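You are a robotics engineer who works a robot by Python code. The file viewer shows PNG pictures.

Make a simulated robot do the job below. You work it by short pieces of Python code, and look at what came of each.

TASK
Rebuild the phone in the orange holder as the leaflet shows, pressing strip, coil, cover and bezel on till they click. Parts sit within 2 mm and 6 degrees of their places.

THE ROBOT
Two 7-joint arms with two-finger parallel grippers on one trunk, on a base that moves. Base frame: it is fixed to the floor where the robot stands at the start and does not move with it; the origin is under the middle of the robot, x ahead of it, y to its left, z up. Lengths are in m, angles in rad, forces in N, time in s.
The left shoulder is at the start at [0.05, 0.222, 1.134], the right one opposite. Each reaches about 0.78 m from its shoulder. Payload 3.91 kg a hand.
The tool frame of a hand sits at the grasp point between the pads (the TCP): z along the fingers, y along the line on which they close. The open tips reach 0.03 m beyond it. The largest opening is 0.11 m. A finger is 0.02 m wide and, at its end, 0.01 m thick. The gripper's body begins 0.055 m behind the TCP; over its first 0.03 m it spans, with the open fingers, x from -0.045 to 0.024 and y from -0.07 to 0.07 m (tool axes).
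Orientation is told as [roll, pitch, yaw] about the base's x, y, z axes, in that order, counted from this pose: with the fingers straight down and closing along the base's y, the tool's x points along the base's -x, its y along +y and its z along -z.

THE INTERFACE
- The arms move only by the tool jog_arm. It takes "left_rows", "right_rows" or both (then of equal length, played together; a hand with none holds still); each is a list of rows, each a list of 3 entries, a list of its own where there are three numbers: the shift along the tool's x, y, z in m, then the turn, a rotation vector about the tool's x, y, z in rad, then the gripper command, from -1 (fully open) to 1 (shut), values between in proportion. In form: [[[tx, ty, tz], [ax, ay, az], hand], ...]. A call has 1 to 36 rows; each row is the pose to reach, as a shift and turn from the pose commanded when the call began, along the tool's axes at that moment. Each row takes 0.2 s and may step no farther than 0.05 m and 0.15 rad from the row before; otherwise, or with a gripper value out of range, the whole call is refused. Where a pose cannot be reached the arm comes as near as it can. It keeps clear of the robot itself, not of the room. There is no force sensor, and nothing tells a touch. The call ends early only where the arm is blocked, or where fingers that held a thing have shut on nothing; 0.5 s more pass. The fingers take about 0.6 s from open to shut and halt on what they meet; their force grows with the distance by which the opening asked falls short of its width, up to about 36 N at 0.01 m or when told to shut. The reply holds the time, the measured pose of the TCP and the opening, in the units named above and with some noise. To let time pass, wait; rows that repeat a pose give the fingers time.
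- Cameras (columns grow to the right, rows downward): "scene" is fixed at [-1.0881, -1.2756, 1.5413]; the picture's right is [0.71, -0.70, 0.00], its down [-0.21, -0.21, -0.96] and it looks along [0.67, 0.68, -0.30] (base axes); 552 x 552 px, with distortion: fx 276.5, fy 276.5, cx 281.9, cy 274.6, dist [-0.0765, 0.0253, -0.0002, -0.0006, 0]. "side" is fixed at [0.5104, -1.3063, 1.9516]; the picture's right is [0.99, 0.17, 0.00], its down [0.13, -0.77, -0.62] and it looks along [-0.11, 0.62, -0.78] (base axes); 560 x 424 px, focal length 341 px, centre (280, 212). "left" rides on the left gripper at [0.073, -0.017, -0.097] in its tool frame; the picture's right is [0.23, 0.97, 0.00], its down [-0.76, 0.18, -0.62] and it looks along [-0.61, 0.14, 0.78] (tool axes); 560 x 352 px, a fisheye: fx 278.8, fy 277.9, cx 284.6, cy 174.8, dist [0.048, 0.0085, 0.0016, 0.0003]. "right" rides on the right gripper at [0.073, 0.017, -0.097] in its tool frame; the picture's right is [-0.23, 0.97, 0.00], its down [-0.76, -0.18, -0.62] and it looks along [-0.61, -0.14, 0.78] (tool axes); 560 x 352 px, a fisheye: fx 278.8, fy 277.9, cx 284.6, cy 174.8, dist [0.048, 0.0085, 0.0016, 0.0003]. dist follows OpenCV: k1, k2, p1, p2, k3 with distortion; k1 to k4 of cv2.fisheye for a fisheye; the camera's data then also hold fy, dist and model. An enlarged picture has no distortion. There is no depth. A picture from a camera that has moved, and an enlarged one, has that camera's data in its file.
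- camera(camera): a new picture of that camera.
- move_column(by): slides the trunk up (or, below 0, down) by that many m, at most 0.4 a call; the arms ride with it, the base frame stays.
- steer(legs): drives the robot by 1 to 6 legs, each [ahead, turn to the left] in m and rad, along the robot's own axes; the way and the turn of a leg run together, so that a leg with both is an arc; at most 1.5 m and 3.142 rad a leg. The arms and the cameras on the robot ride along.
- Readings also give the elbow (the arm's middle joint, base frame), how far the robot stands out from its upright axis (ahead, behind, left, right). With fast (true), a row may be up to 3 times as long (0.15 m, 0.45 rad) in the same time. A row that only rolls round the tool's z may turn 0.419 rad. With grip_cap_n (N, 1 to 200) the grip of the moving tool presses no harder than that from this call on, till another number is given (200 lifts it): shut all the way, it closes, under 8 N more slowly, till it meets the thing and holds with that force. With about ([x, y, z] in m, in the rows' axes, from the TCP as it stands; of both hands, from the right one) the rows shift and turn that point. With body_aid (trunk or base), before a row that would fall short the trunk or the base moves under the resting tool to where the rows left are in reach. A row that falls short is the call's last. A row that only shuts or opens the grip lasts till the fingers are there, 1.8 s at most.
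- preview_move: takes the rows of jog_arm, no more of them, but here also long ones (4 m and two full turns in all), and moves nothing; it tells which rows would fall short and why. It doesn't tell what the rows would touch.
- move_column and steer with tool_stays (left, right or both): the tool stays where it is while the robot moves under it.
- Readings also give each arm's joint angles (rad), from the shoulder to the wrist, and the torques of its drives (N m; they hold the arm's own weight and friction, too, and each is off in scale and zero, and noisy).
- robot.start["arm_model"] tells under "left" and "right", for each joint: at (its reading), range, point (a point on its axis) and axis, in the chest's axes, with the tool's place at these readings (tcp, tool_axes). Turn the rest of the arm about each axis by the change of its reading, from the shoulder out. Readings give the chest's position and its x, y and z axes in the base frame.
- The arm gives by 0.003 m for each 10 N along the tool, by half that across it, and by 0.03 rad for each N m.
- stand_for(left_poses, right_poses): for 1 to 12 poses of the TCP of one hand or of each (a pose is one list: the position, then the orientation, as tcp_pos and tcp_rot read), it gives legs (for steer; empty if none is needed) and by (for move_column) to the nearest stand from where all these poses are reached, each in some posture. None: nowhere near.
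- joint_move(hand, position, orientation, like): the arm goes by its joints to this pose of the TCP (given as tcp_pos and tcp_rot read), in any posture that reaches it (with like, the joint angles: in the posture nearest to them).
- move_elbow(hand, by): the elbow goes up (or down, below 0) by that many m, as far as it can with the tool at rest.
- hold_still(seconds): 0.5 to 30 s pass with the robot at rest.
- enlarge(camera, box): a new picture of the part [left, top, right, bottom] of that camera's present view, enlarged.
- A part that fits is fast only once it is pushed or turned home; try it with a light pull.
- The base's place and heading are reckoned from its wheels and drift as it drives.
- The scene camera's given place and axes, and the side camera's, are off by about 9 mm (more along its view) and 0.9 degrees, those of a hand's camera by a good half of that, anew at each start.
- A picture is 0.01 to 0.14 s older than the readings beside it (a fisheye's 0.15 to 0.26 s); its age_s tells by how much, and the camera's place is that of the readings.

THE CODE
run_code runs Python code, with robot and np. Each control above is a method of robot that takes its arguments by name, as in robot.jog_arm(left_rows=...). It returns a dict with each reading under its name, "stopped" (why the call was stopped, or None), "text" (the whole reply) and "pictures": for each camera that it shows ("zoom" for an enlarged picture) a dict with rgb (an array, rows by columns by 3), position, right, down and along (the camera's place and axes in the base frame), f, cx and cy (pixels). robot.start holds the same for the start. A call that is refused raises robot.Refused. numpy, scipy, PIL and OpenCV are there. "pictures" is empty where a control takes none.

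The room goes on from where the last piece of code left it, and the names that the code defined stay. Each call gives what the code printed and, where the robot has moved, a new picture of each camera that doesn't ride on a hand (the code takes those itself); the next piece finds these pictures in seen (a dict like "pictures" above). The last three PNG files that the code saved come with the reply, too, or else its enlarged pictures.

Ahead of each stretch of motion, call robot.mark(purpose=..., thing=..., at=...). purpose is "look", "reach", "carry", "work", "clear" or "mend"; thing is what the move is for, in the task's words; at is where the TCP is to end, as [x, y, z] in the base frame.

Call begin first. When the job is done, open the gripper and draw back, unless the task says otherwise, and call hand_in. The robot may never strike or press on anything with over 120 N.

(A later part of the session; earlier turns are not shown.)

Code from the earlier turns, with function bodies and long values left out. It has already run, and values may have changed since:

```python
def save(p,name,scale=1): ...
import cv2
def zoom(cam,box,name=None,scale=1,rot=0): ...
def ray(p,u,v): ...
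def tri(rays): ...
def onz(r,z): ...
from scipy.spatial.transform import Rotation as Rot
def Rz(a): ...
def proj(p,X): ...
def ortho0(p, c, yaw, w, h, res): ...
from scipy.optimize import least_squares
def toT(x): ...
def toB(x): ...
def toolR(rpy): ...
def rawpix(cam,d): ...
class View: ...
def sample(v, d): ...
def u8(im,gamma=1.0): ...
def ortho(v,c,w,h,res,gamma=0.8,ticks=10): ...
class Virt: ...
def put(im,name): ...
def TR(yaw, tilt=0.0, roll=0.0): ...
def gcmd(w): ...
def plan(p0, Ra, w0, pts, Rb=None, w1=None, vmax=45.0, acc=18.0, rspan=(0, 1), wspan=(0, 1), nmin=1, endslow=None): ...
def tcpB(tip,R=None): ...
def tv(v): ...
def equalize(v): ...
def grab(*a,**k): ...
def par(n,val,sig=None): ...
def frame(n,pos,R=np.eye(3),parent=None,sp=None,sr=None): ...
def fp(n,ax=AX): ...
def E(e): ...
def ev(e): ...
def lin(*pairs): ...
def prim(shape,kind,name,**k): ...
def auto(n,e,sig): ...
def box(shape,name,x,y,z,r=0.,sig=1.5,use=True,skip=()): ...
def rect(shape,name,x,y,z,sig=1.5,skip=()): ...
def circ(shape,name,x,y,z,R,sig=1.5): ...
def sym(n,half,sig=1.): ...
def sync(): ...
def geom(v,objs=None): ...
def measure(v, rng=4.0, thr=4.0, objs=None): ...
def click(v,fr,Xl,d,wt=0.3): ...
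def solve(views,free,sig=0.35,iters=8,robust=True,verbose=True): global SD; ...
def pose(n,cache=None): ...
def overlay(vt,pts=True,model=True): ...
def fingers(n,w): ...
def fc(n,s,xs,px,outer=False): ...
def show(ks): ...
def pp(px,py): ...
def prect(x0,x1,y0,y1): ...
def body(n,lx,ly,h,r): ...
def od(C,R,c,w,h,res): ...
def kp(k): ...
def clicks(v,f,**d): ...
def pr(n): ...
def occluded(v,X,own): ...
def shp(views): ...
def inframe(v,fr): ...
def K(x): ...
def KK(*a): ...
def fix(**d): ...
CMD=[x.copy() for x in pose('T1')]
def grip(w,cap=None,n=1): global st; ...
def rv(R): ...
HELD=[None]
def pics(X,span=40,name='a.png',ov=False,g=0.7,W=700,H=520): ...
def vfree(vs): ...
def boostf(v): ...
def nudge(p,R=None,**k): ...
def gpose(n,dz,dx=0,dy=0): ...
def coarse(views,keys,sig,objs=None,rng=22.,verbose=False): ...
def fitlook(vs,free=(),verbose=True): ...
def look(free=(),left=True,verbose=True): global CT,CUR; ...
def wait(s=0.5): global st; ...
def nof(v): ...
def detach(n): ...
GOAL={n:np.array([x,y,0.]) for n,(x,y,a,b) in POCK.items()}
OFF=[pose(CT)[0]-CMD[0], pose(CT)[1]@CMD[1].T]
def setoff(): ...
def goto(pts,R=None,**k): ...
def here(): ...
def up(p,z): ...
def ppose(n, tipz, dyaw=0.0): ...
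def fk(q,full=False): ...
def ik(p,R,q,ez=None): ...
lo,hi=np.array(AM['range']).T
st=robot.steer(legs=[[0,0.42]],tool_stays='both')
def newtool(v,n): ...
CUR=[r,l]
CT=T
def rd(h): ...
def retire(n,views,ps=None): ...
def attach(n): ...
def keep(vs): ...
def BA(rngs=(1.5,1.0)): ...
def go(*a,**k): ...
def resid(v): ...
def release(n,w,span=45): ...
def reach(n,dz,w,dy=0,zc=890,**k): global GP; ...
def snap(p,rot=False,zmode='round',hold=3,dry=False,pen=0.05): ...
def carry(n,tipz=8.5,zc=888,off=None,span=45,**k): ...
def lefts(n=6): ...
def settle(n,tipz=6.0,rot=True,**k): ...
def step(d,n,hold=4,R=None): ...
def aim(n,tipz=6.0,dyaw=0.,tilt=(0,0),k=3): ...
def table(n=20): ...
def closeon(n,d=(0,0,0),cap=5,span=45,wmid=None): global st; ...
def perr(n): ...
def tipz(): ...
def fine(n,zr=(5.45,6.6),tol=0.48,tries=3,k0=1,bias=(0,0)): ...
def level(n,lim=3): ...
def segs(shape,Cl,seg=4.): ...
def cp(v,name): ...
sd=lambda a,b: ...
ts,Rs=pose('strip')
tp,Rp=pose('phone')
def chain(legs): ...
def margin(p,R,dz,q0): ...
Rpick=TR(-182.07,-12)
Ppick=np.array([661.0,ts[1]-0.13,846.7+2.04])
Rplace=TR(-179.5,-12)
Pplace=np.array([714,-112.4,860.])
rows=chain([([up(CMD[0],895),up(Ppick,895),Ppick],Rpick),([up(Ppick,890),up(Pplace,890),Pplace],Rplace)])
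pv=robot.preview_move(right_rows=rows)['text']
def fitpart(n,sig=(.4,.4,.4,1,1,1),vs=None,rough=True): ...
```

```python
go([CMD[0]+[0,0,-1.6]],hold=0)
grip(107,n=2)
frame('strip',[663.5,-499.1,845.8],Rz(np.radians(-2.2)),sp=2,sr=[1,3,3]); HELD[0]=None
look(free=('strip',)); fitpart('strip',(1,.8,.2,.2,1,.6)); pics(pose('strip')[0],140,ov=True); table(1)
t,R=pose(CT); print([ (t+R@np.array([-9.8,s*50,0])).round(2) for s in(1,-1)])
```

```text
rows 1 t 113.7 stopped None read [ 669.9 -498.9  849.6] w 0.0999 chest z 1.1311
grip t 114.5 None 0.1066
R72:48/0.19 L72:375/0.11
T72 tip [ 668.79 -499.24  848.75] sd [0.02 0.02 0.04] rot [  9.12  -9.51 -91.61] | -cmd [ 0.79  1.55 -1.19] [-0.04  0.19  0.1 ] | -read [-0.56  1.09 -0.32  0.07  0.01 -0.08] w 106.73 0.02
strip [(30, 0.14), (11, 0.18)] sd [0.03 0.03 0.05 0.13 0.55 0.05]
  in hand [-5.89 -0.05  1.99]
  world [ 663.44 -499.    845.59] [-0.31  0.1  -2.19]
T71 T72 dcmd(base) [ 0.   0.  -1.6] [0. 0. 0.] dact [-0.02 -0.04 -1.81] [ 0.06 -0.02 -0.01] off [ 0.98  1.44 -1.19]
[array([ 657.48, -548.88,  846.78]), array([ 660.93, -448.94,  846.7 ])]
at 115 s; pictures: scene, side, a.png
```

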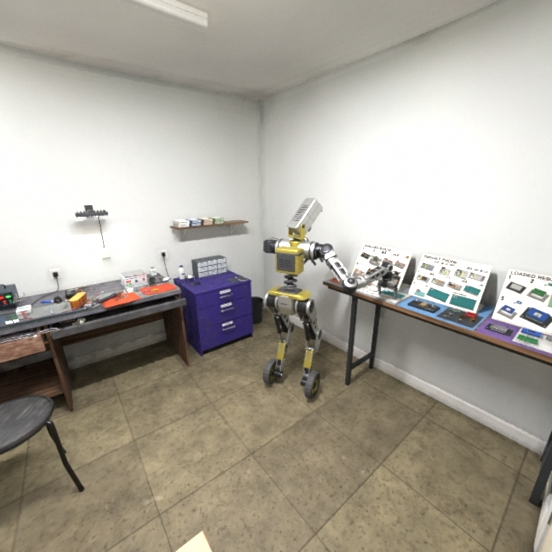

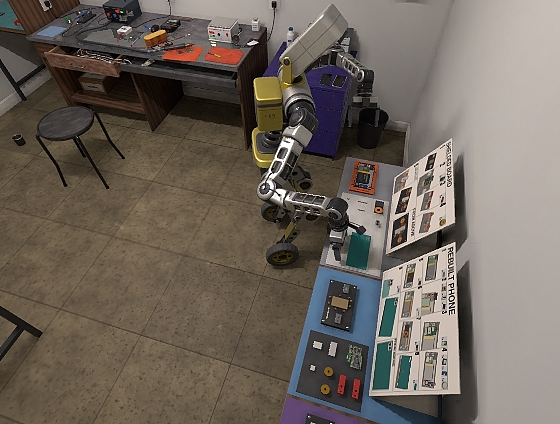

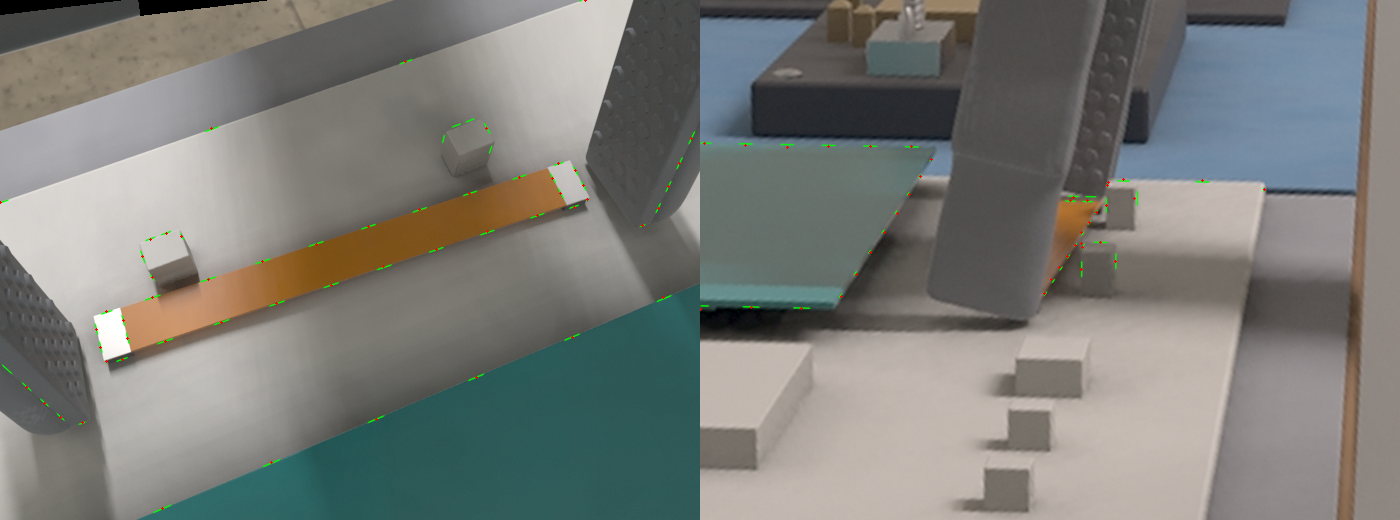

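```python
robot.mark(purpose='reach',thing='strip',at=tcpB(*pose(CT)))
closeon('strip',cap=4,span=140)
def holdpose(n,dz=0.,goal=None,Rg=None):
    # tool pose that brings the held part to its goal (+dz)
    tp,Rp=pose('phone'); t,R=pose(n); tt,Rt=pose(CT)
    yaw=np.arctan2(R[1,0],R[0,0]); Rd=Rz(np.arctan2(Rp[1,0],Rp[0,0])-yaw)
    g=tp+Rp@(GOAL[n]+[0,0,dz])
    return g+Rd@(tt-t),Rd@Rt
if 0.098<st['right_grip_width']<0.101 and level('strip',4):
    p,R=holdpose('strip',4.0); off=np.array([.6,1.2,0.0])
    robot.mark(purpose='carry',thing='strip',at=tcpB(*holdpose('strip')))
    go([up(CMD[0],884),up(p-off,884),p-off],R@pose(CT)[1].T@CMD[1],hold=4,rspan=(.1,.8))
    look(); fitpart('strip'); pics(pose('strip')[0],140,ov=True); table(1); print(st['right_joint angles'])
```

```text
close t 115.9 None 0.0997
R73:49/0.19 L73:375/0.11
T73 tip [ 668.93 -499.19  849.06] sd [0.02 0.02 0.04] rot [  9.09  -9.54 -91.58] | -cmd [ 0.93  1.6  -0.88] [-0.08  0.19  0.13] | -read [-0.46  1.16 -0.11  0.04  0.01 -0.06] w 99.66 0.02
strip [(24, 0.15), (13, 0.27)] sd [0.04 0.04 0.05 0.11 0.59 0.07]
  in hand [-6.03  0.03  2.2 ]
  world [ 663.48 -499.04  845.67] [-0.42  0.08 -2.12]
T72 T73 dcmd(base) [0. 0. 0.] [0. 0. 0.] dact [0.14 0.03 0.31] [-0.04  0.01  0.03] off [ 1.12  1.47 -0.88]
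rows 19 t 119.9 stopped None read [ 714.7 -115.4  863.3] w 0.0997 chest z 1.131
R74:187/0.27 L74:234/0.13
T74 tip [ 713.74 -114.34  863.23] sd [0.01 0.02 0.02] rot [  9.4   -9.46 -89.22] | -cmd [ 0.78 -0.84 -0.76] [-0.08 -0.02 -0.14] | -read [-1.23  0.64  0.08  0.07 -0.21  0.01] w 99.79 0.03
strip [(22, 0.14), (22, 0.16)] sd [0.03 0.03 0.03 0.06 0.53 0.04]
  in hand [-5.94  0.08  2.2 ]
  from goal [ 0.27 -2.08  3.24] rot [-0.11  0.64 -0.42]
T73 T74 dcmd(base) [ 93.61 378.5   14.05] [ 0.   -0.    2.62] dact [ 93.15 376.09  14.17] [-0.03 -0.21  2.35] off [ 0.67 -0.94 -0.76]
[-0.773, 2.054, 0.421, 2.36, -1.848, 1.042, 1.607]
at 120 s; pictures: scene, side, a.png
```

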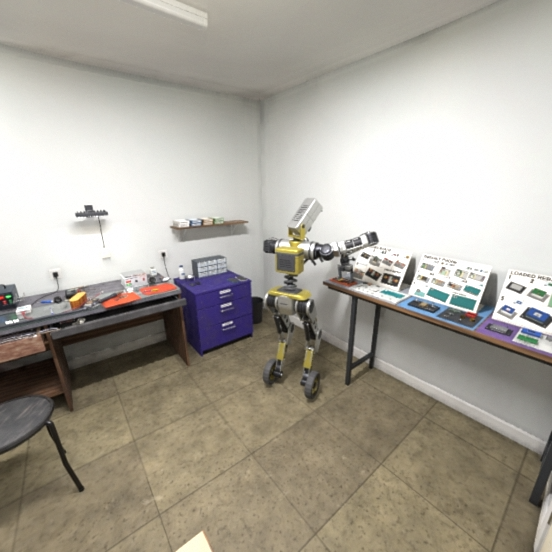

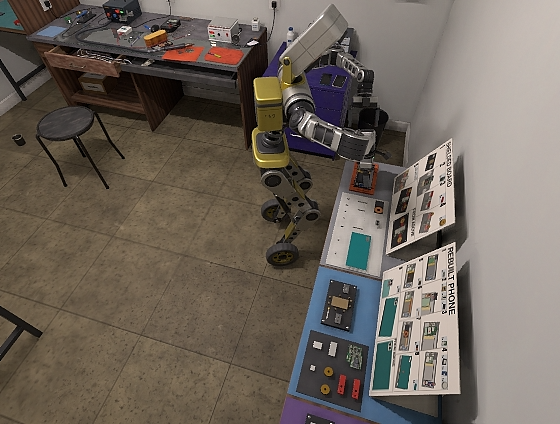

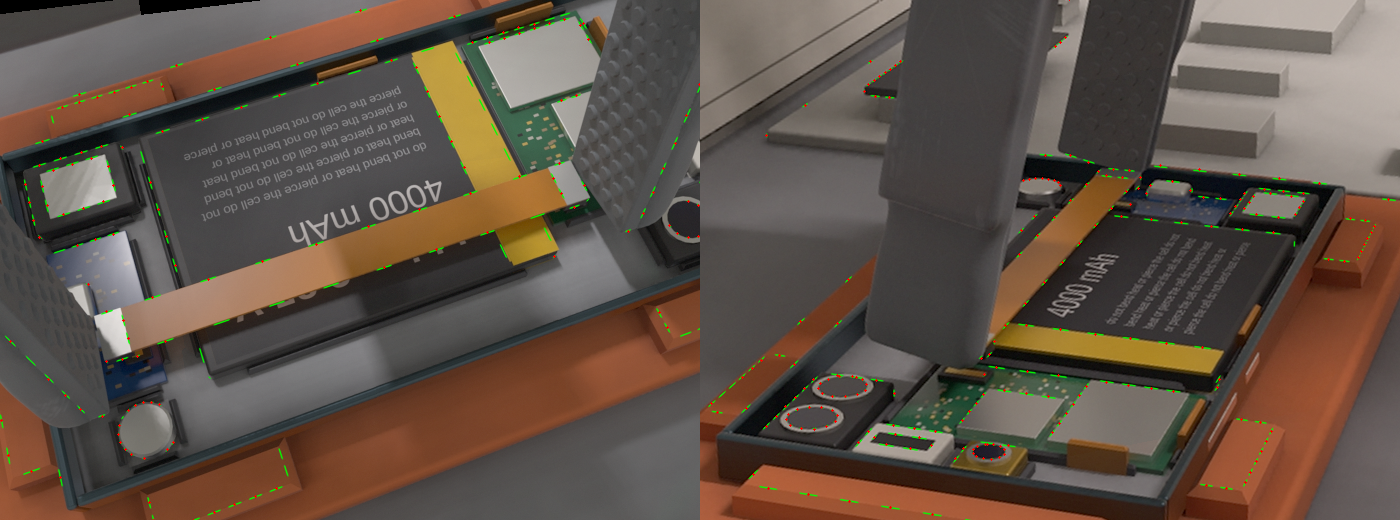

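```python
GOAL['strip']=np.array([10.15,-12.5,1.9])
def step(d,n,hold=4,R=None,span=45,ov=False,W=400,H=300):
    go([CMD[0]+np.array(d,float)],R,hold=hold)
    look(); fitpart(n); pics(pose(n)[0],span,W=W,H=H,ov=ov); table(1)
step([-.3,1.7,-1.7],'strip',R=Rz(np.radians(.36))@CMD[1],span=130)
```

```text
rows 5 t 121.0 stopped None read [ 714.7 -113.   862. ] w 0.0997 chest z 1.131
R75:168/0.35 L75:228/0.19
T75 tip [ 713.41 -112.04  862.17] sd [0.01 0.02 0.02] rot [  9.53  -9.53 -88.65] | -cmd [ 0.75 -0.25 -0.12] [-0.1  -0.17  0.06] | -read [-0.85  0.28 -0.29 -0.   -0.3   0.05] w 99.79 0.02
strip [(21, 0.08), (22, 0.18)] sd [0.03 0.03 0.03 0.06 0.53 0.04]
  in hand [-5.98  0.12  2.18]
  from goal [0.02 0.13 2.18] rot [-0.07  0.58  0.08]
T74 T75 dcmd(base) [-0.08  1.72 -1.7 ] [0.   0.   0.36] dact [-0.04  2.32 -1.06] [-0.03 -0.14  0.56] off [ 0.71 -0.34 -0.12]
at 121 s; pictures: scene, side, a.png
```

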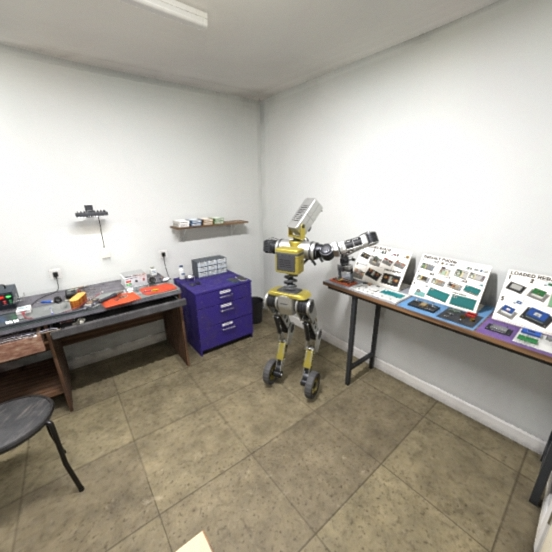

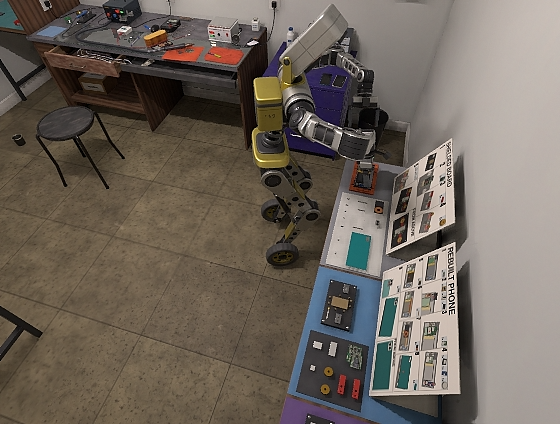

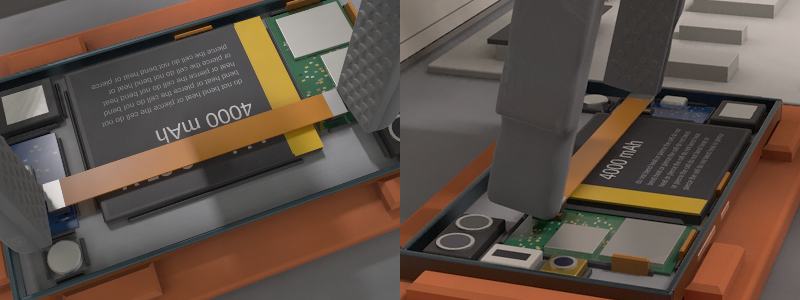

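```python
step([0,0,-2.0],'strip',span=130,ov=True,W=700,H=480)
```

```text
rows 5 t 122.1 stopped None read [ 713.9 -110.7  859.2] w 0.0997 chest z 1.131
R76:144/0.28 L76:220/0.14
T76 tip [ 713.08 -111.99  859.56] sd [0.01 0.02 0.02] rot [  9.21  -9.4  -88.62] | -cmd [ 0.42 -0.19 -0.72] [-0.23  0.12  0.1 ] | -read [-0.33 -0.71 -0.28 -0.04 -0.06  0.1 ] w 99.82 0.03
strip [(23, 0.24), (20, 0.08)] sd [0.03 0.03 0.04 0.07 0.57 0.05]
  in hand [-5.71  0.09  1.67]
  from goal [-0.18  0.2   0.15] rot [0.08 1.86 0.05]
T75 T76 dcmd(base) [ 0.  0. -2.] [0. 0. 0.] dact [-0.32  0.1  -2.61] [-0.09  0.3   0.03] off [ 0.39 -0.25 -0.72]
at 122 s; pictures: scene, side, a.png
```

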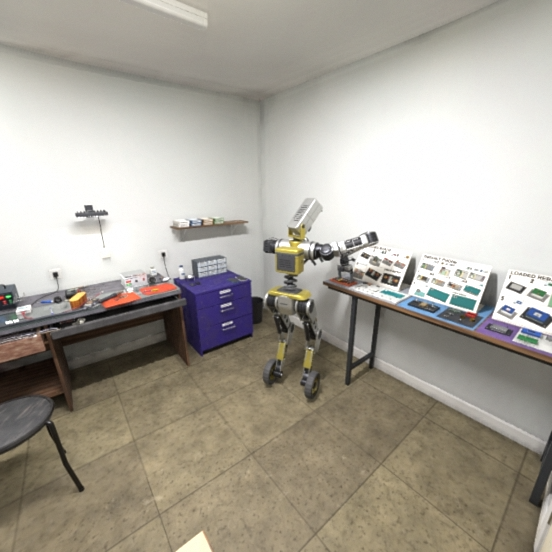

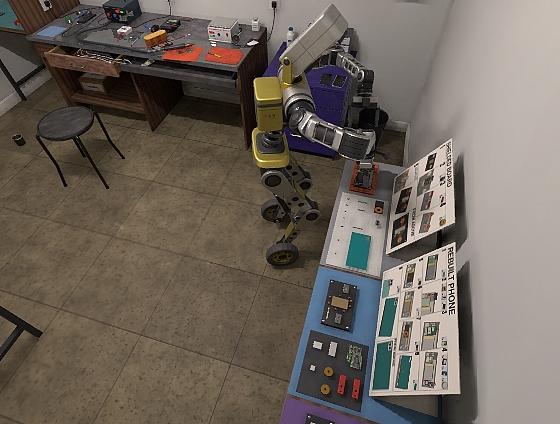

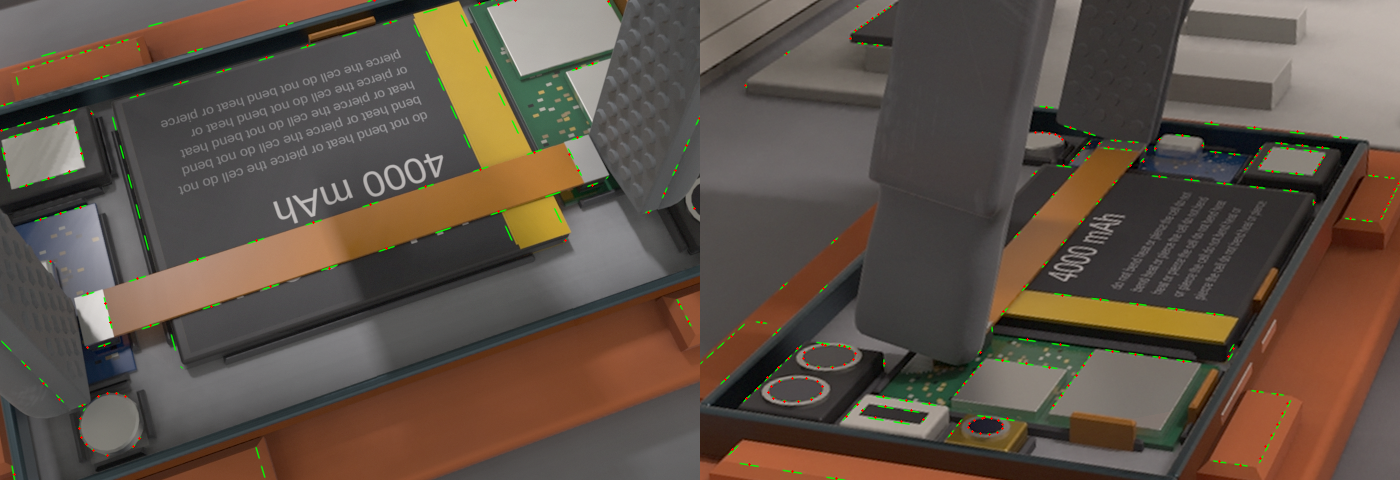

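```python
robot.mark(purpose='work',thing='strip',at=tcpB(tp+Rp@np.array([12.5,-12.5,4.8]),TR(-179.5)))
grip(104.5,n=1); detach('strip')
Rv=TR(-179.5); off=np.array([.6,-.3,-.3]); p=tp+Rp@np.array([12.5,-12.4,8.0])
go([CMD[0]+[0,0,6.5],p-off+[0,0,1.5]],Rv,w=86,wspan=(.6,1),rspan=(.3,1),nmin=4,hold=3)
look(free=('strip',)); fitpart('strip'); pics(pose('strip')[0],130,W=700,H=480); table(1)
print(Rp.T@(pose(CT)[0]-tp),rv(pose(CT)[1]@Rv.T),st['right_joint torques'])
```

```text
grip t 122.7 None 0.1048
rows 7 t 124.4 stopped None read [ 712.4 -112.2  863.8] w 0.0869 chest z 1.131
R77:130/0.19 L77:265/0.18
T77 tip [ 710.48 -112.52  864.37] sd [0.01 0.02 0.02] rot [  0.09   0.15 -89.58] | -cmd [ 0.72 -0.55 -0.13] [ 0.15  0.04 -0.08] | -read [-1.66 -0.27  0.1   0.12 -0.14  0.01] w 86.97 0.02
strip [(18, 0.24), (21, 0.12)] sd [0.03 0.06 0.03 0.07 0.39 0.04]
  in hand [-2.6   0.25  7.64]
  from goal [-0.14 -0.38  0.13] rot [ 0.07  3.   -0.04]
T76 T77 dcmd(base) [-2.9   0.19  4.21] [ 1.37 11.92 -0.41] dact [-2.64 -0.2   4.81] [ 1.74 11.79 -0.6 ] off [ 0.65 -0.63 -0.13]
[ 12.6227 -12.6448   9.6693] [ 0.1549  0.0362 -0.0818] [11.49, 4.38, 3.17, -0.13, -0.14, 0.0, -0.02]
at 124 s; pictures: scene, side, a.png
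```

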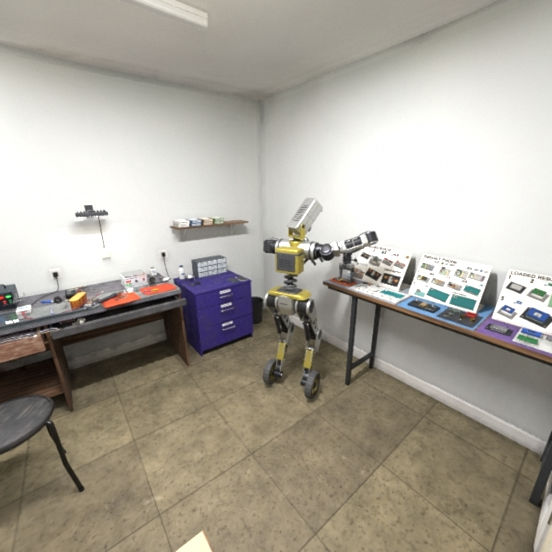

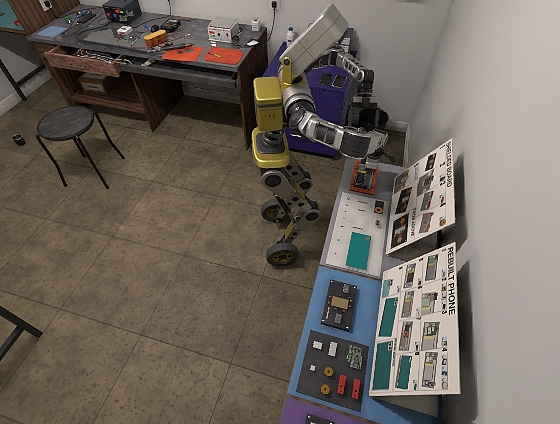

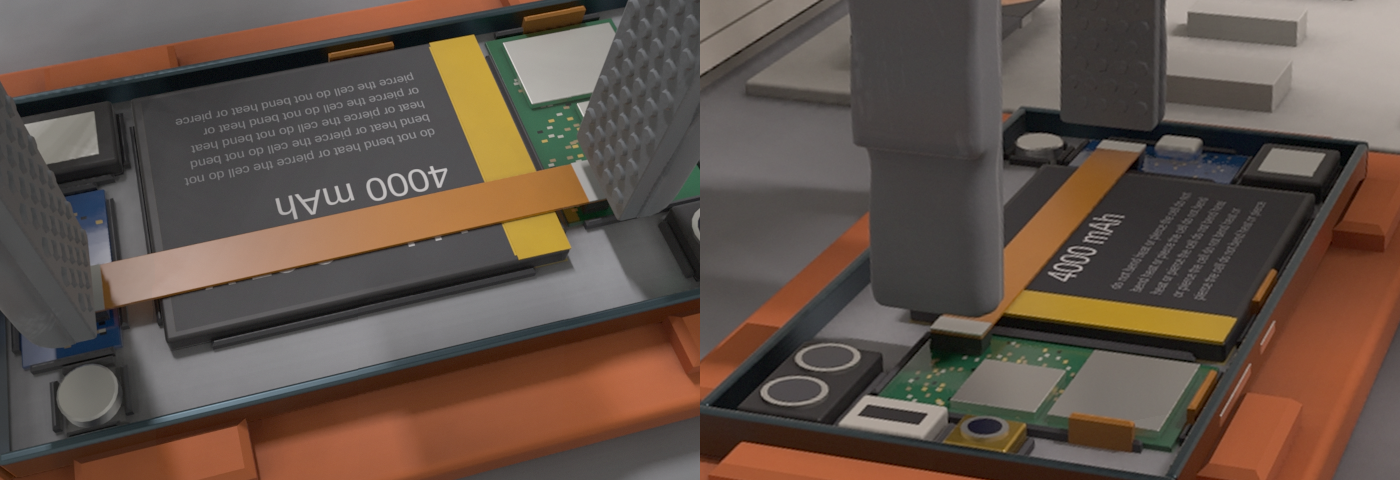

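```python
plugL=tp+Rp@np.array([10,37.5,3])
im0=Virt(CUR[1],plugL,22,600,360,.6).im
def force(t0):
    q=np.array(st['right_joint angles']); p,R,pts,axs=fk(q,True)
    J=np.array([np.cross(a,(p-x)/1000) for a,x in zip(axs,pts)])
    return np.linalg.lstsq(J,np.array(st['right_joint torques'])-t0,rcond=None)[0].round(1)
tq0=np.array(st['right_joint torques'])
go([CMD[0]+[0,0,-4.8-7.5]],nmin=6,hold=2)
print('force',force(tq0))
look(free=('strip',)); fitpart('strip'); table(1); print(Rp.T@(pose(CT)[0]-tp))
put(np.hstack([im0,Virt(CUR[1],plugL,22,600,360,.6).im]),'a.png'); print(st['text'][-600:])
```

```text
rows 8 t 126.1 stopped None read [ 710.5 -112.1  858.6] w 0.0869 chest z 1.1324
force [  2.6   8.1 -24.3]
R78:150/0.41 L78:254/0.17
T78 tip [ 710.28 -110.3   859.36] sd [0.01 0.01 0.02] rot [  0.09  -0.41 -89.45] | -cmd [0.52 1.67 7.16] [-0.2  -0.32  0.05] | -read [-0.68  1.31  0.14 -0.14 -0.25  0.05] w 86.89 0.02
strip [(17, 0.1), (12, 0.11)] sd [0.03 0.07 0.04 0.11 0.38 0.07]
  in hand [-2.43  2.    2.59]
  from goal [-0.13  0.05  0.17] rot [ 0.03  2.68 -0.05]
T77 T78 dcmd(base) [  0.    0.  -12.3] [0. 0. 0.] dact [ 0.08  2.22 -5.01] [-0.4  -0.31  0.13] off [0.73 1.59 7.16]
[ 12.4395 -10.4315   4.6602]
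p_pos: [0.6897, -0.1975, 0.8887]
right_tcp_rot: [0.002, 0.001, 3.025]
right_grip_width: 0.0869
right_joint angles: [-0.827, 2.105, 0.471, 2.196, -1.511, 1.026, 1.347]
right_joint torques: [5.21, 3.61, 1.35, -0.17, 0.01, -1.09, -0.07]
right_elbow: [0.59, -0.4234, 1.2282]
right joints allow a turn about the tool's z of: [1.745, -4.363]
trunk travel left (down, up): [-0.374, 0.108]
robot x, y, heading: [0.2836, -0.0216, 0.291]
stands out: [0.443, 0.293, 0.422, 0.547]
chest position: [0.2823, -0.019, 1.1324]
chest axes: [[0.9589, 0.2836, 0.0013], [-0.2836, 0.9589, -0.0005], [-0.0014, 0.0001, 1.0]]
at 126 s; pictures: scene, side, a.png
```

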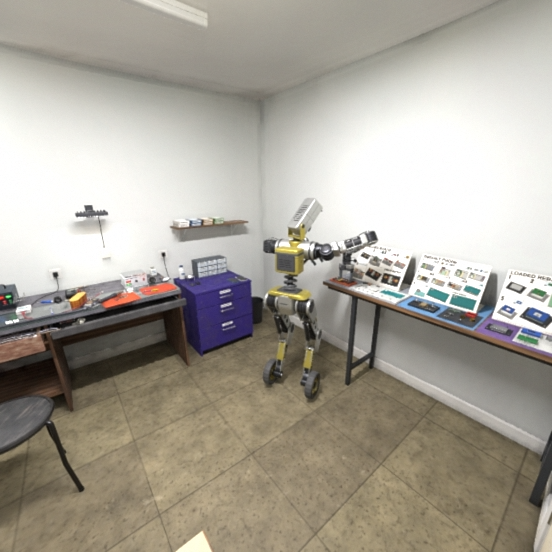

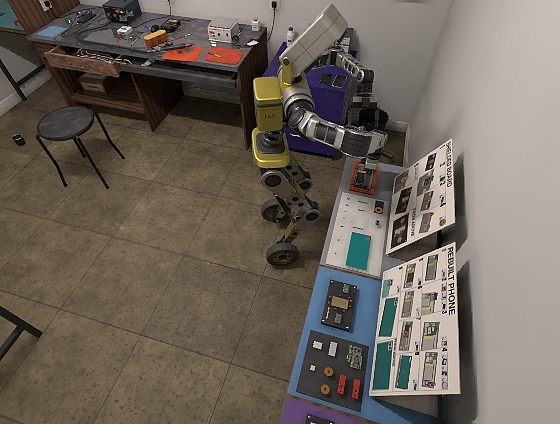

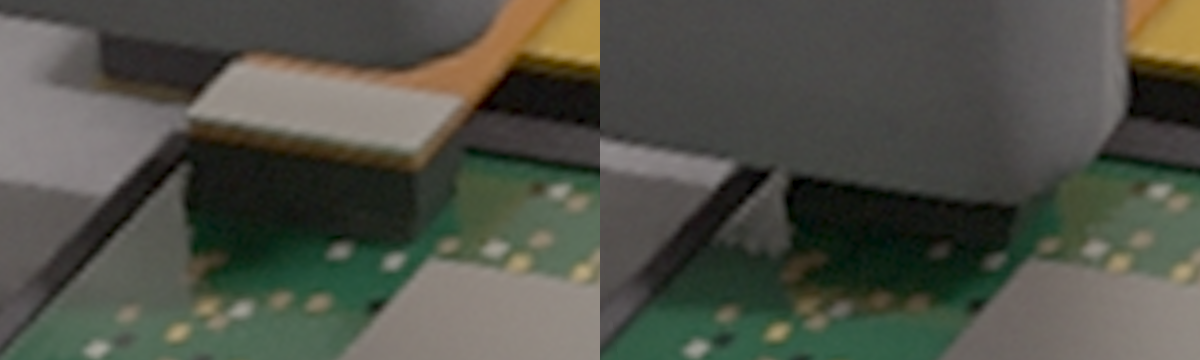

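```python
Rt_=TR(-179.5,-12); pg=np.array([713.2,-112.35,859.8]); off=np.array([.6,-.3,-.4])
go([up(CMD[0],864.5),up(pg-off,865.5),pg-off],Rt_,w=105,wspan=(.4,.7),rspan=(.4,.8),nmin=9,hold=3)
look(free=('strip',)); fitpart('strip'); pics(pose('strip')[0],130,W=600,H=400); table(1); print(pose(CT)[0]-pg)
```

```text
rows 12 t 128.6 stopped None read [ 713.7 -111.7  859.3] w 0.1049 chest z 1.1316
R79:170/0.29 L79:228/0.19
T79 tip [ 712.89 -111.27  860.23] sd [0.01 0.01 0.02] rot [  9.58  -9.31 -89.11] | -cmd [0.29 0.78 0.03] [ 0.12 -0.05  0.05] | -read [-1.06  0.62 -0.12 -0.19 -0.11  0.16] w 104.95 0.03
strip [(24, 0.25), (21, 0.13)] sd [0.03 0.03 0.05 0.08 0.6  0.04]
  in hand [-5.64  0.69  2.29]
  from goal [-0.15  0.39  0.2 ] rot [-0.03  3.28 -0.01]
T78 T79 dcmd(base) [ 2.81 -0.44  8.  ] [ -1.41 -11.92  -0.  ] dact [ 2.46 -1.29  0.86] [ -1.05 -11.69   0.  ] off [0.39 0.74 0.03]
[-0.311   1.0817  0.4279]
at 129 s; pictures: scene, side, a.png
```

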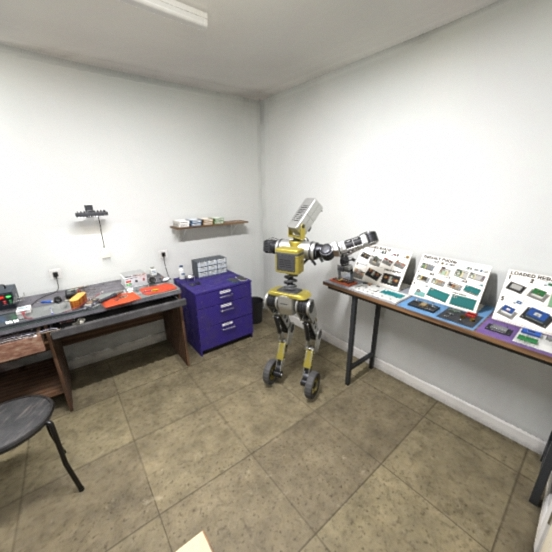

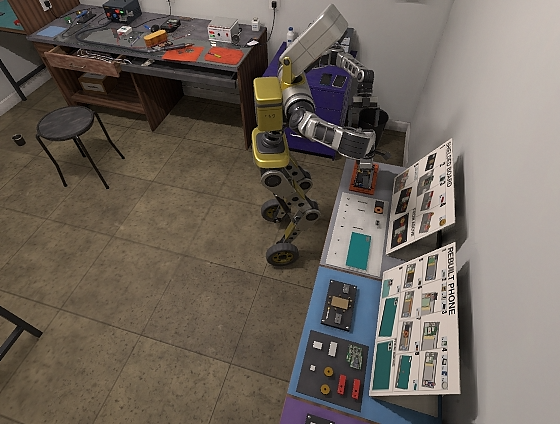

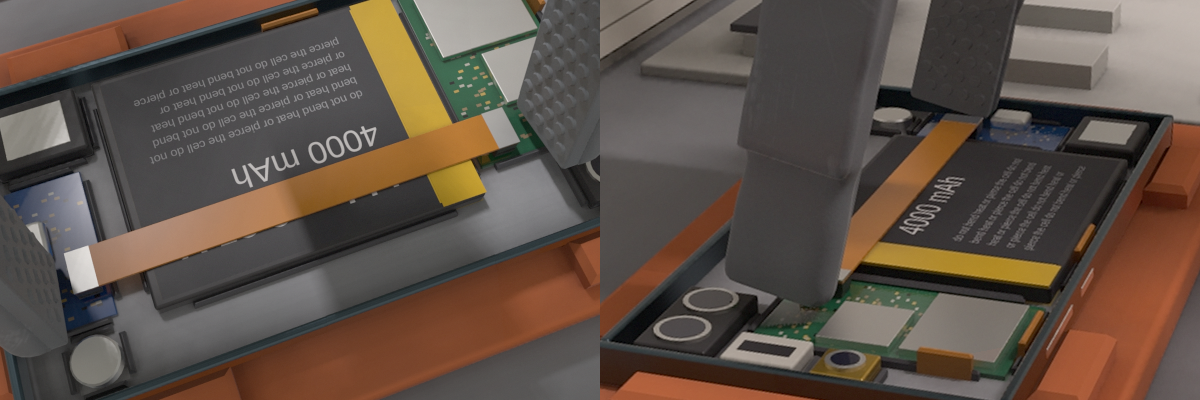

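```python
grip(0,cap=2.5); tq0=np.array(st['right_joint torques'])
look(free=('strip',)); fitpart('strip'); table(1)
go([CMD[0]+[0,0,1.4]],hold=3); print('force',force(tq0))
look(free=('strip',)); fitpart('strip',(.4,.4,.8,.5,1,.5)); table(1); pics(pose('strip')[0],130,W=700,H=480,ov=True)
```

```text
grip t 129.4 None 0.0999
R80:159/0.31 L80:229/0.17
T80 tip [ 712.93 -111.65  860.32] sd [0.01 0.02 0.02] rot [  9.61  -9.33 -89.14] | -cmd [0.33 0.4  0.12] [ 0.13 -0.08  0.01] | -read [-1.03  0.4  -0.12 -0.11 -0.14  0.14] w 99.9 0.02
strip [(21, 0.09), (20, 0.1)] sd [0.03 0.06 0.05 0.09 0.58 0.04]
  in hand [-5.61  0.44  2.27]
  from goal [-0.09  0.26  0.33] rot [ 0.19  1.13 -0.02]
T79 T80 dcmd(base) [0. 0. 0.] [0. 0. 0.] dact [-0.01 -0.38  0.1 ] [ 0.01 -0.03 -0.03] off [0.38 0.35 0.12]
rows 4 t 130.3 stopped None read [ 714.3 -111.8  860.9] w 0.0998 chest z 1.1316
force [-0.   0.7  1.5]
R81:167/0.30 L81:232/0.17
T81 tip [ 713.47 -111.64  861.3 ] sd [0.01 0.02 0.02] rot [  9.57  -9.33 -89.17] | -cmd [ 0.87  0.41 -0.3 ] [ 0.1  -0.05 -0.02] | -read [-0.94 -0.15  0.04 -0.09 -0.09  0.07] w 99.79 0.03
strip [(18, 0.09), (19, 0.07)] sd [0.03 0.05 0.04 0.09 0.68 0.04]
  in hand [-6.34  0.39  3.14]
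  from goal [-0.08  0.32  0.31] rot [ 0.17  0.88 -0.01]
T80 T81 dcmd(base) [0.  0.  1.4] [0. 0. 0.] dact [ 0.54 -0.06  0.98] [-0.02  0.03 -0.04] off [ 0.92  0.3  -0.3 ]
at 130 s; pictures: scene, side, a.png
```

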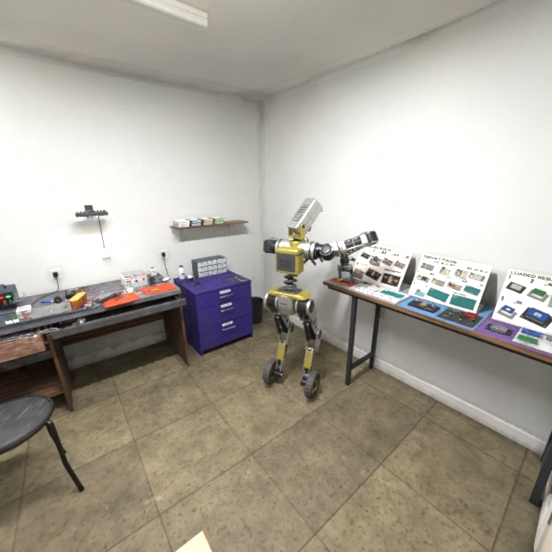

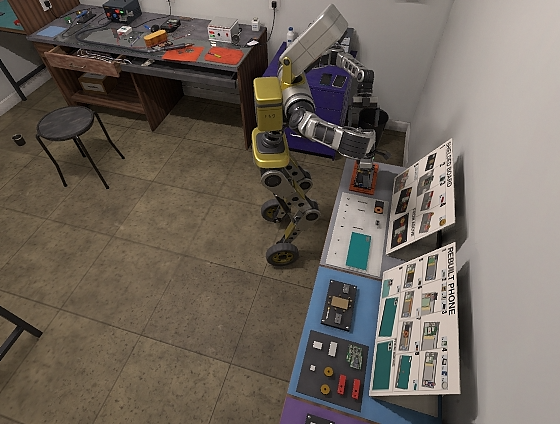

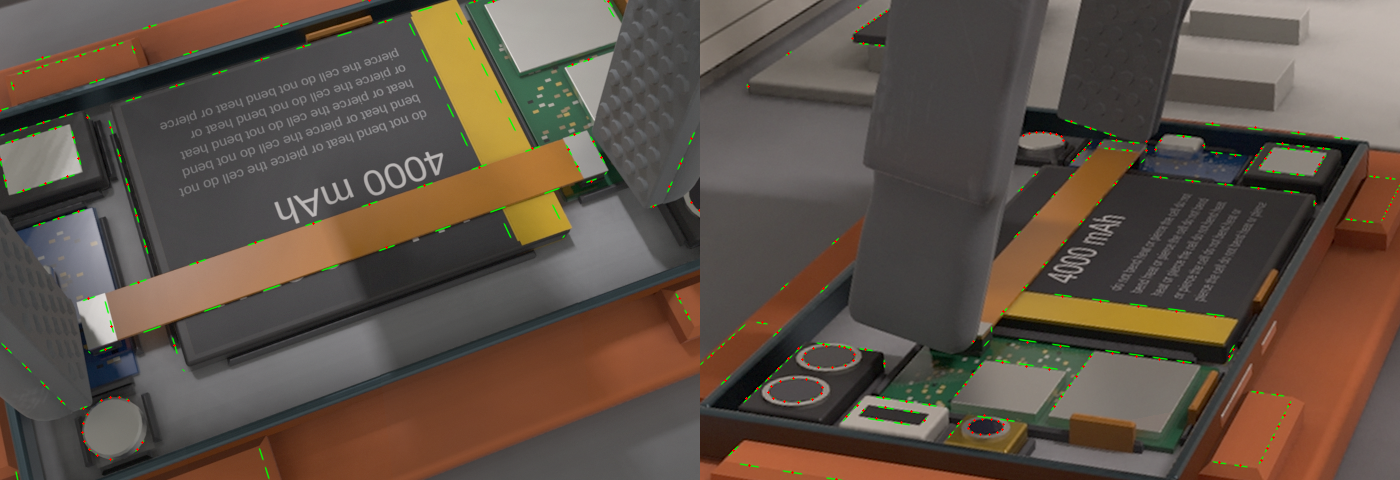

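```python
for n in('main','bat','blue'):
    frame(n,*pose(n),sp=.5,sr=.5); fitpart(n,(.2,.4,.1,.1,.1,.2))
LS=grab('side','leafS',[366,238,466,400],step=50)
LV=Virt(LS,LS.C+LS.R@np.array([(415-280)/340.6,(320-212)/340.6,1])*1100,560,1400,900,1.0,up=(1,0,0)); put(LV.im,'a.png')
```

```text
main [(19, 0.29), (22, 0.09)] sd [0.03 0.08 0.03 0.23 0.14 0.17]
  in hand [-24.76 -56.15   1.82]
  from goal [ 0.31  0.37 -0.29] rot [-0.   -0.13  0.09]
bat [(22, 0.22), (13, 0.09)] sd [0.04 0.02 0.04 0.07 0.16 0.06]
  in hand [-21.59  -1.54   2.15]
  from goal [-0.05  0.76  0.01] rot [-0.18  0.16  0.05]
blue [(3, 0.01), (6, 0.09)] sd [0.06 0.26 0.13 0.47 0.44 0.4 ]
  in hand [-13.4   52.25   3.87]
  from goal [ 0.29  0.47 -0.02] rot [ 0.16 -0.12 -0.04]
at 130 s; pictures: a.png
```

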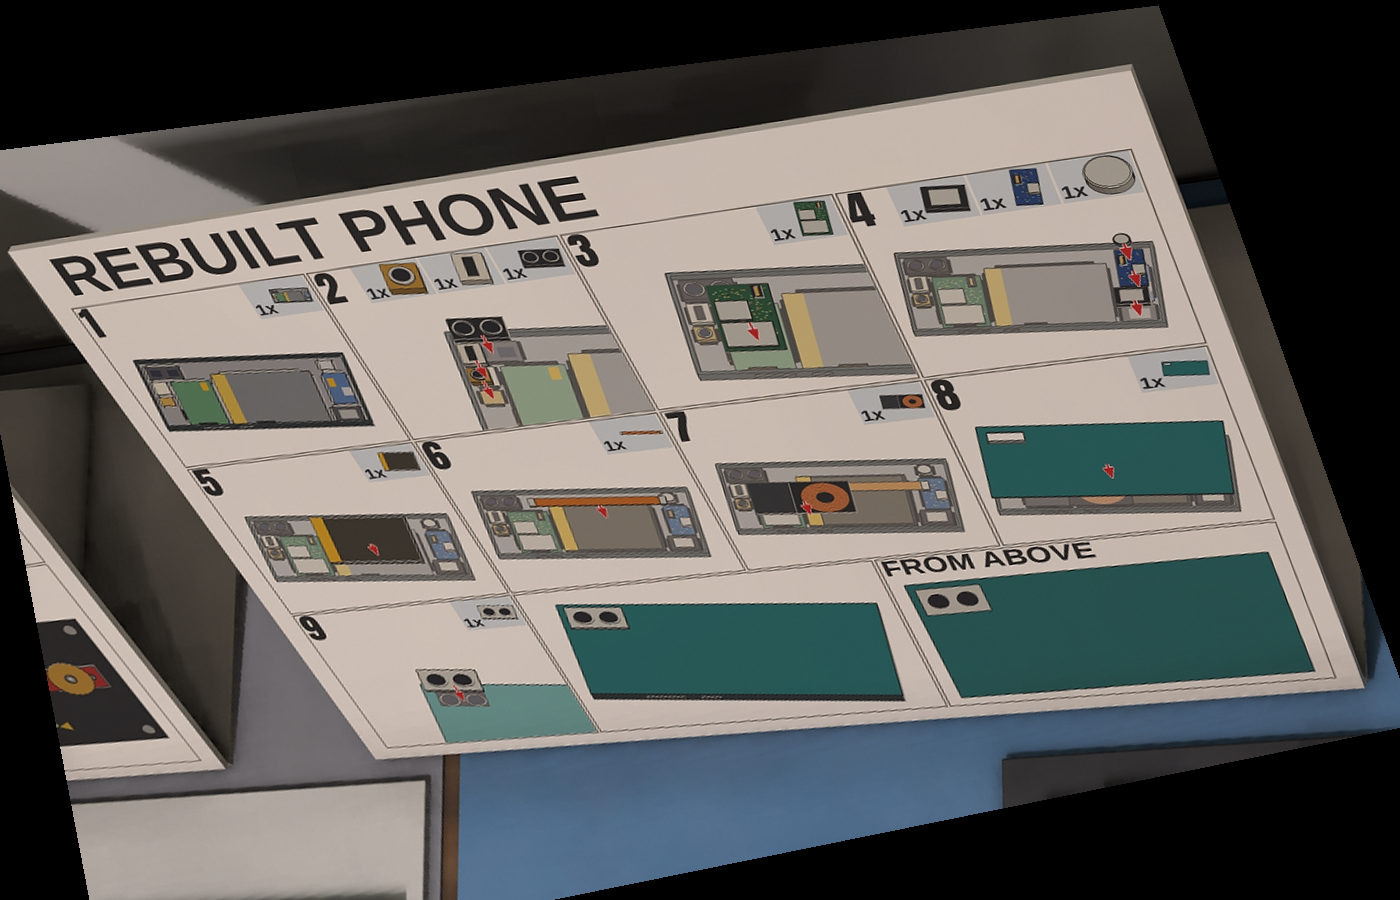

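```python
for n in('rcam','ear','fcam','spk','motor'):
    frame(n,*pose(n),sp=.5,sr=[.3,.3,1 if n!='motor' else .01]); fitpart(n,(.2,.4,.1,.1,.1,.2))
Hl=cv2.getPerspectiveTransform(np.float32([[0,0],[420,0],[420,297],[0,297]]),np.float32([[10,251],[1133,71],[1364,687],[377,759]]))
LS2=[grab('side','leafS%d'%i,[392+i*1.37,310+i*2.21,424+i*1.37,392+i*2.21],step=42) for i in range(4)]
def leaf(x0,y0,w,h,s,vs=None):
    A,B=np.meshgrid(x0+(np.arange(int(w*s))+.5)/s,y0+(np.arange(int(h*s))+.5)/s)
    q=np.stack([A,B,np.ones_like(A)],-1)@Hl.T; d=LV.dirs(q[...,0]/q[...,2],q[...,1]/q[...,2])
    return u8(np.nanmean([sample(v,d) for v in (vs or LS2)],0)*1.2,.75)
put(leaf(210,135,100,60,14),'a.png'); put(leaf(310,135,100,60,14),'b.png')
```

```text
rcam [(26, 0.16), (34, 0.12)] sd [0.02 0.02 0.02 0.12 0.23 0.15]
  in hand [  8.66 -71.84   8.69]
  from goal [-0.07  0.05 -0.05] rot [-0.14 -0.02  0.25]
ear [(2, 0.28), (11, 0.06)] sd [0.06 0.07 0.05 0.29 0.28 0.85]
  in hand [ -7.78 -79.47   5.34]
  from goal [ 0.16  0.18 -0.19] rot [-1.43 -0.26  0.49]
fcam [(0, 0.0), (16, 0.08)] sd [0.17 0.42 0.23 0.28 0.29 0.94]
  in hand [-22.6 -79.8   2.2]
  from goal [ 0.01  0.01 -0.2 ] rot [-0.39  0.28  0.7 ]
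spk [(16, 0.36), (17, 0.06)] sd [0.03 0.03 0.04 0.22 0.21 0.27]
  in hand [-41.01  50.45  -2.01]
  from goal [ 0.06  0.28 -0.01] rot [-0.24  0.01  0.31]
motor [(13, 0.05), (7, 0.02)] sd [0.03 0.03 0.08 0.3  0.29 0.01]
  in hand [11.18 49.84  9.3 ]
  from goal [-0.04  0.36 -0.21] rot [-0.42 -0.12  0.  ]
at 130 s; pictures: a.png, b.png
```

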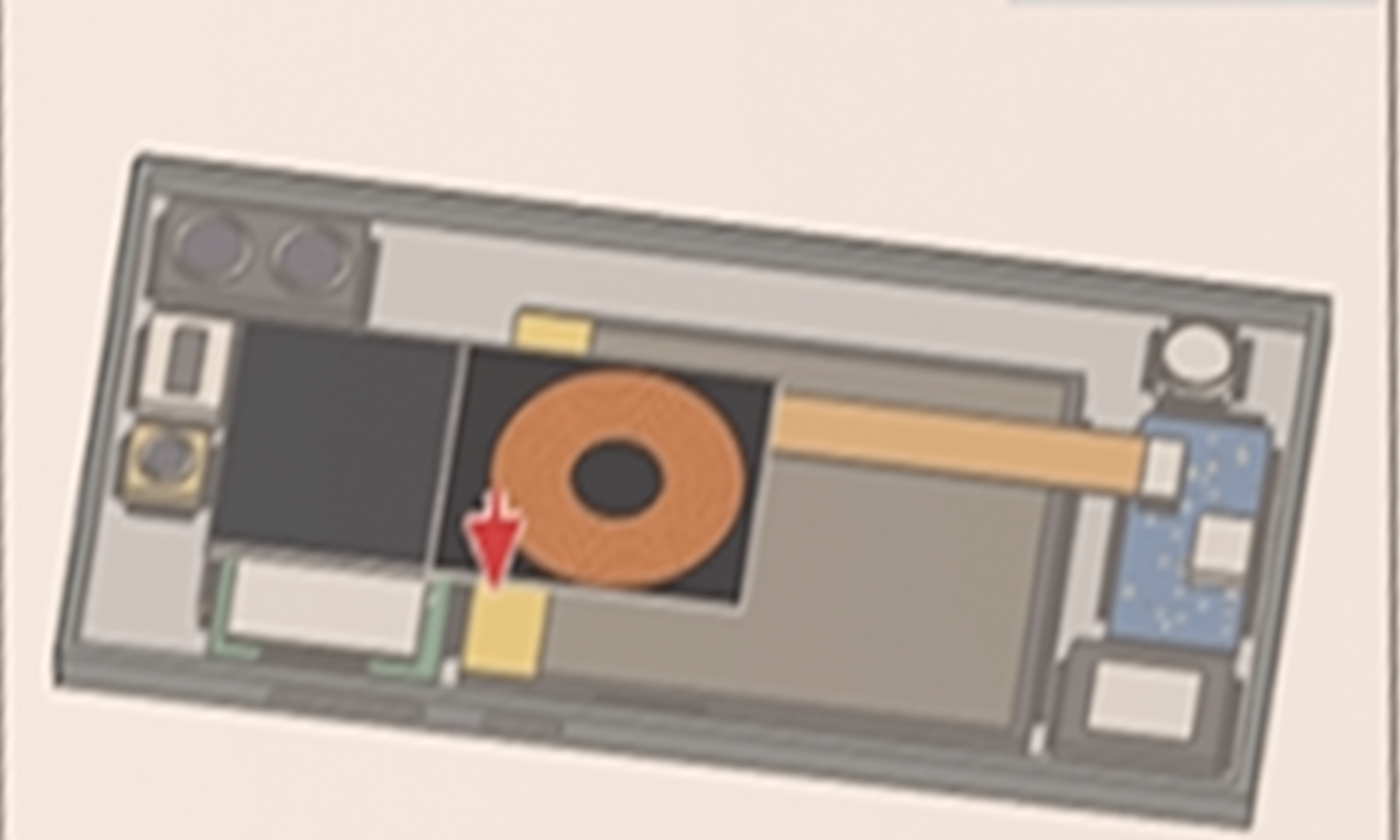

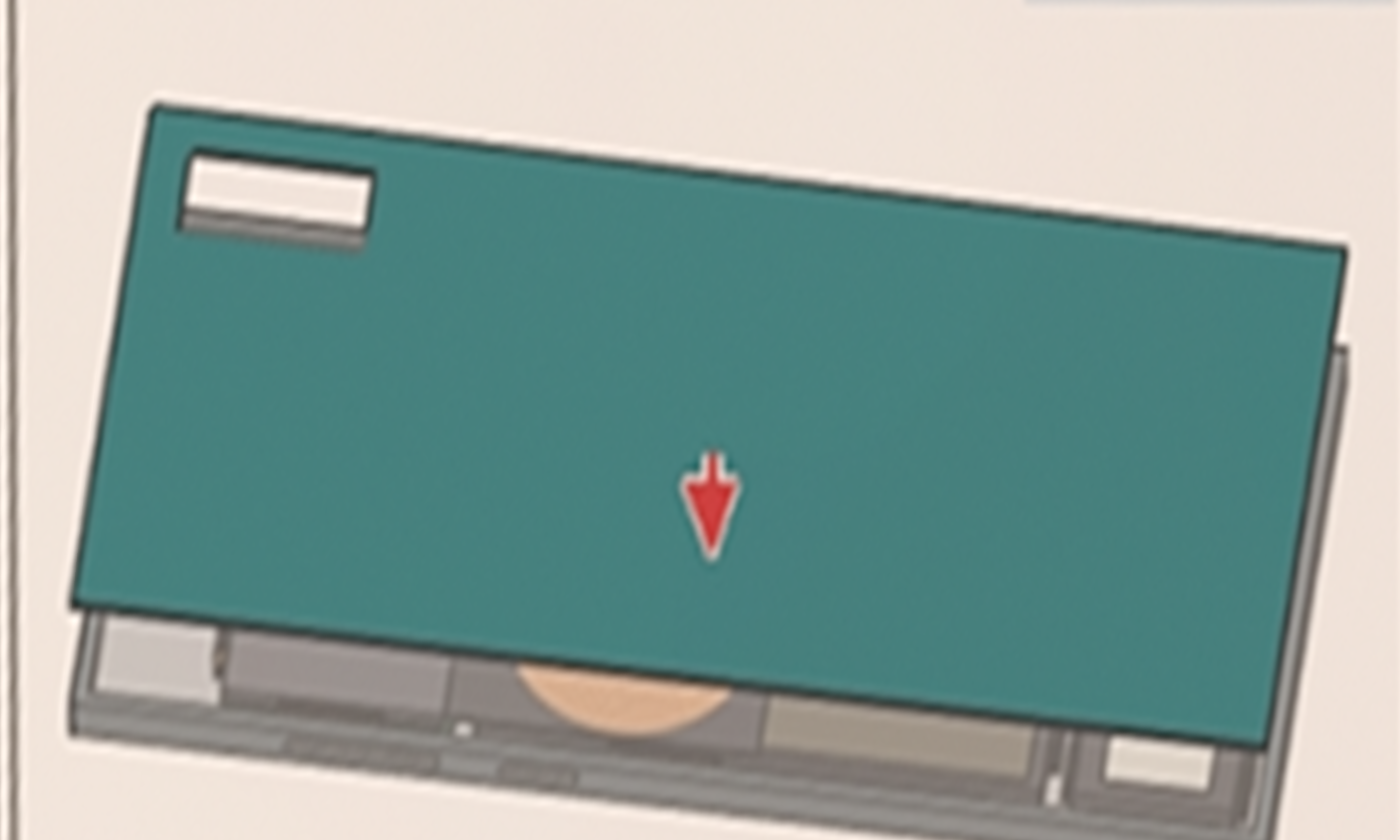

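```python
X3=np.array([[26,66.5,5.1],[26,53.5,5.1],[9,67.5,4.1],[-6,68,4.7],[28.5,-62,3.5],[-25,-62.5,4.6],[10,-60,4.8],[0,-69.3,4.2]])
U=np.array([[212,246],[311,258],[186,360],[165,457],[1197,352],[1144,701],[1163,468],[1224,546]],float)
def pj(q,X):
    s,sy_,az,el,u0,v0=q; a=-X[...,1]*np.cos(az)+X[...,0]*np.sin(az); b=X[...,0]*np.cos(az)+X[...,1]*np.sin(az)
    return np.stack([u0+s*a,v0-sy_*(b*np.sin(el)+X[...,2]*np.cos(el))],-1)
q=least_squares(lambda q:np.r_[(pj(q,X3)-U).ravel(),(q[0]-q[1])*5],[7.7,7.7,.14,1.05,690,490]); print(q.x,np.degrees(q.x[2:4]),q.fun.round(1)); q=q.x
A7=leaf(210,135,100,64,14).astype(float);A8=leaf(310,135,100,64,14).astype(float)
def shift(box,ch,guess,rad=8):
    x0,y0,x1,y1=box; f=lambda A:(A@np.array(ch,float)).astype(np.float32)
    T=f(A8)[y0:y1,x0:x1]; S=f(A7)[y0-guess[1]-rad:y1-guess[1]+rad,x0-guess[0]-rad:x1-guess[0]+rad]
    r=cv2.matchTemplate(S,T,cv2.TM_CCOEFF_NORMED); j,i=np.unravel_index(r.argmax(),r.shape); return np.array([guess[0]+rad-i,guess[1]+rad-j]),r.max()
print(shift((50,680,200,770),[1,1,1],(17,48)),shift((1000,770,1290,885),[1,1,1],(17,48)))
print(shift((540,700,720,750),[1,0,-1],(17,149),12))
for lift in(100.,102.):
    s=least_squares(lambda x:pj(q,np.array([x[0],x[1]-16,5.05]))-[617,479+lift],[-12,24]); print(lift,s.x)
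print(pj(q,np.array([[-13-17.5,24+35,4.8],[-13-17.5,24-35,4.8],[-13-17.5,24+35,2.6]]))+[17,48.3])
put(np.vstack([A8[600:800,150:850],A7[451:651,133:833]]).astype(np.uint8),'a.png')
put(leaf(5,200,130,95,8,[LS]),'b.png')
```

```text
[  7.7277   7.639    0.1381   1.0564 692.7702 497.0569] [ 7.9104 60.5294] [-0.6 -0.2 -0.1 -0.3 -0.3  0.6  0.9 -0.3  0.6  0.9  0.6  0.7 -0.3  0.1 -0.8 -1.3  0.4]
(array([15, 50]), np.float32(0.99694455)) (array([17, 50]), np.float32(0.99701774))
(array([ 14, 149]), np.float32(0.9500244))
100.0 [-16.38    23.6233]
102.0 [-16.6778  23.5819]
[[225.7378 674.2282]
 [761.5287 738.2974]
 [225.7378 682.4962]]
at 130 s; pictures: a.png, b.png
```

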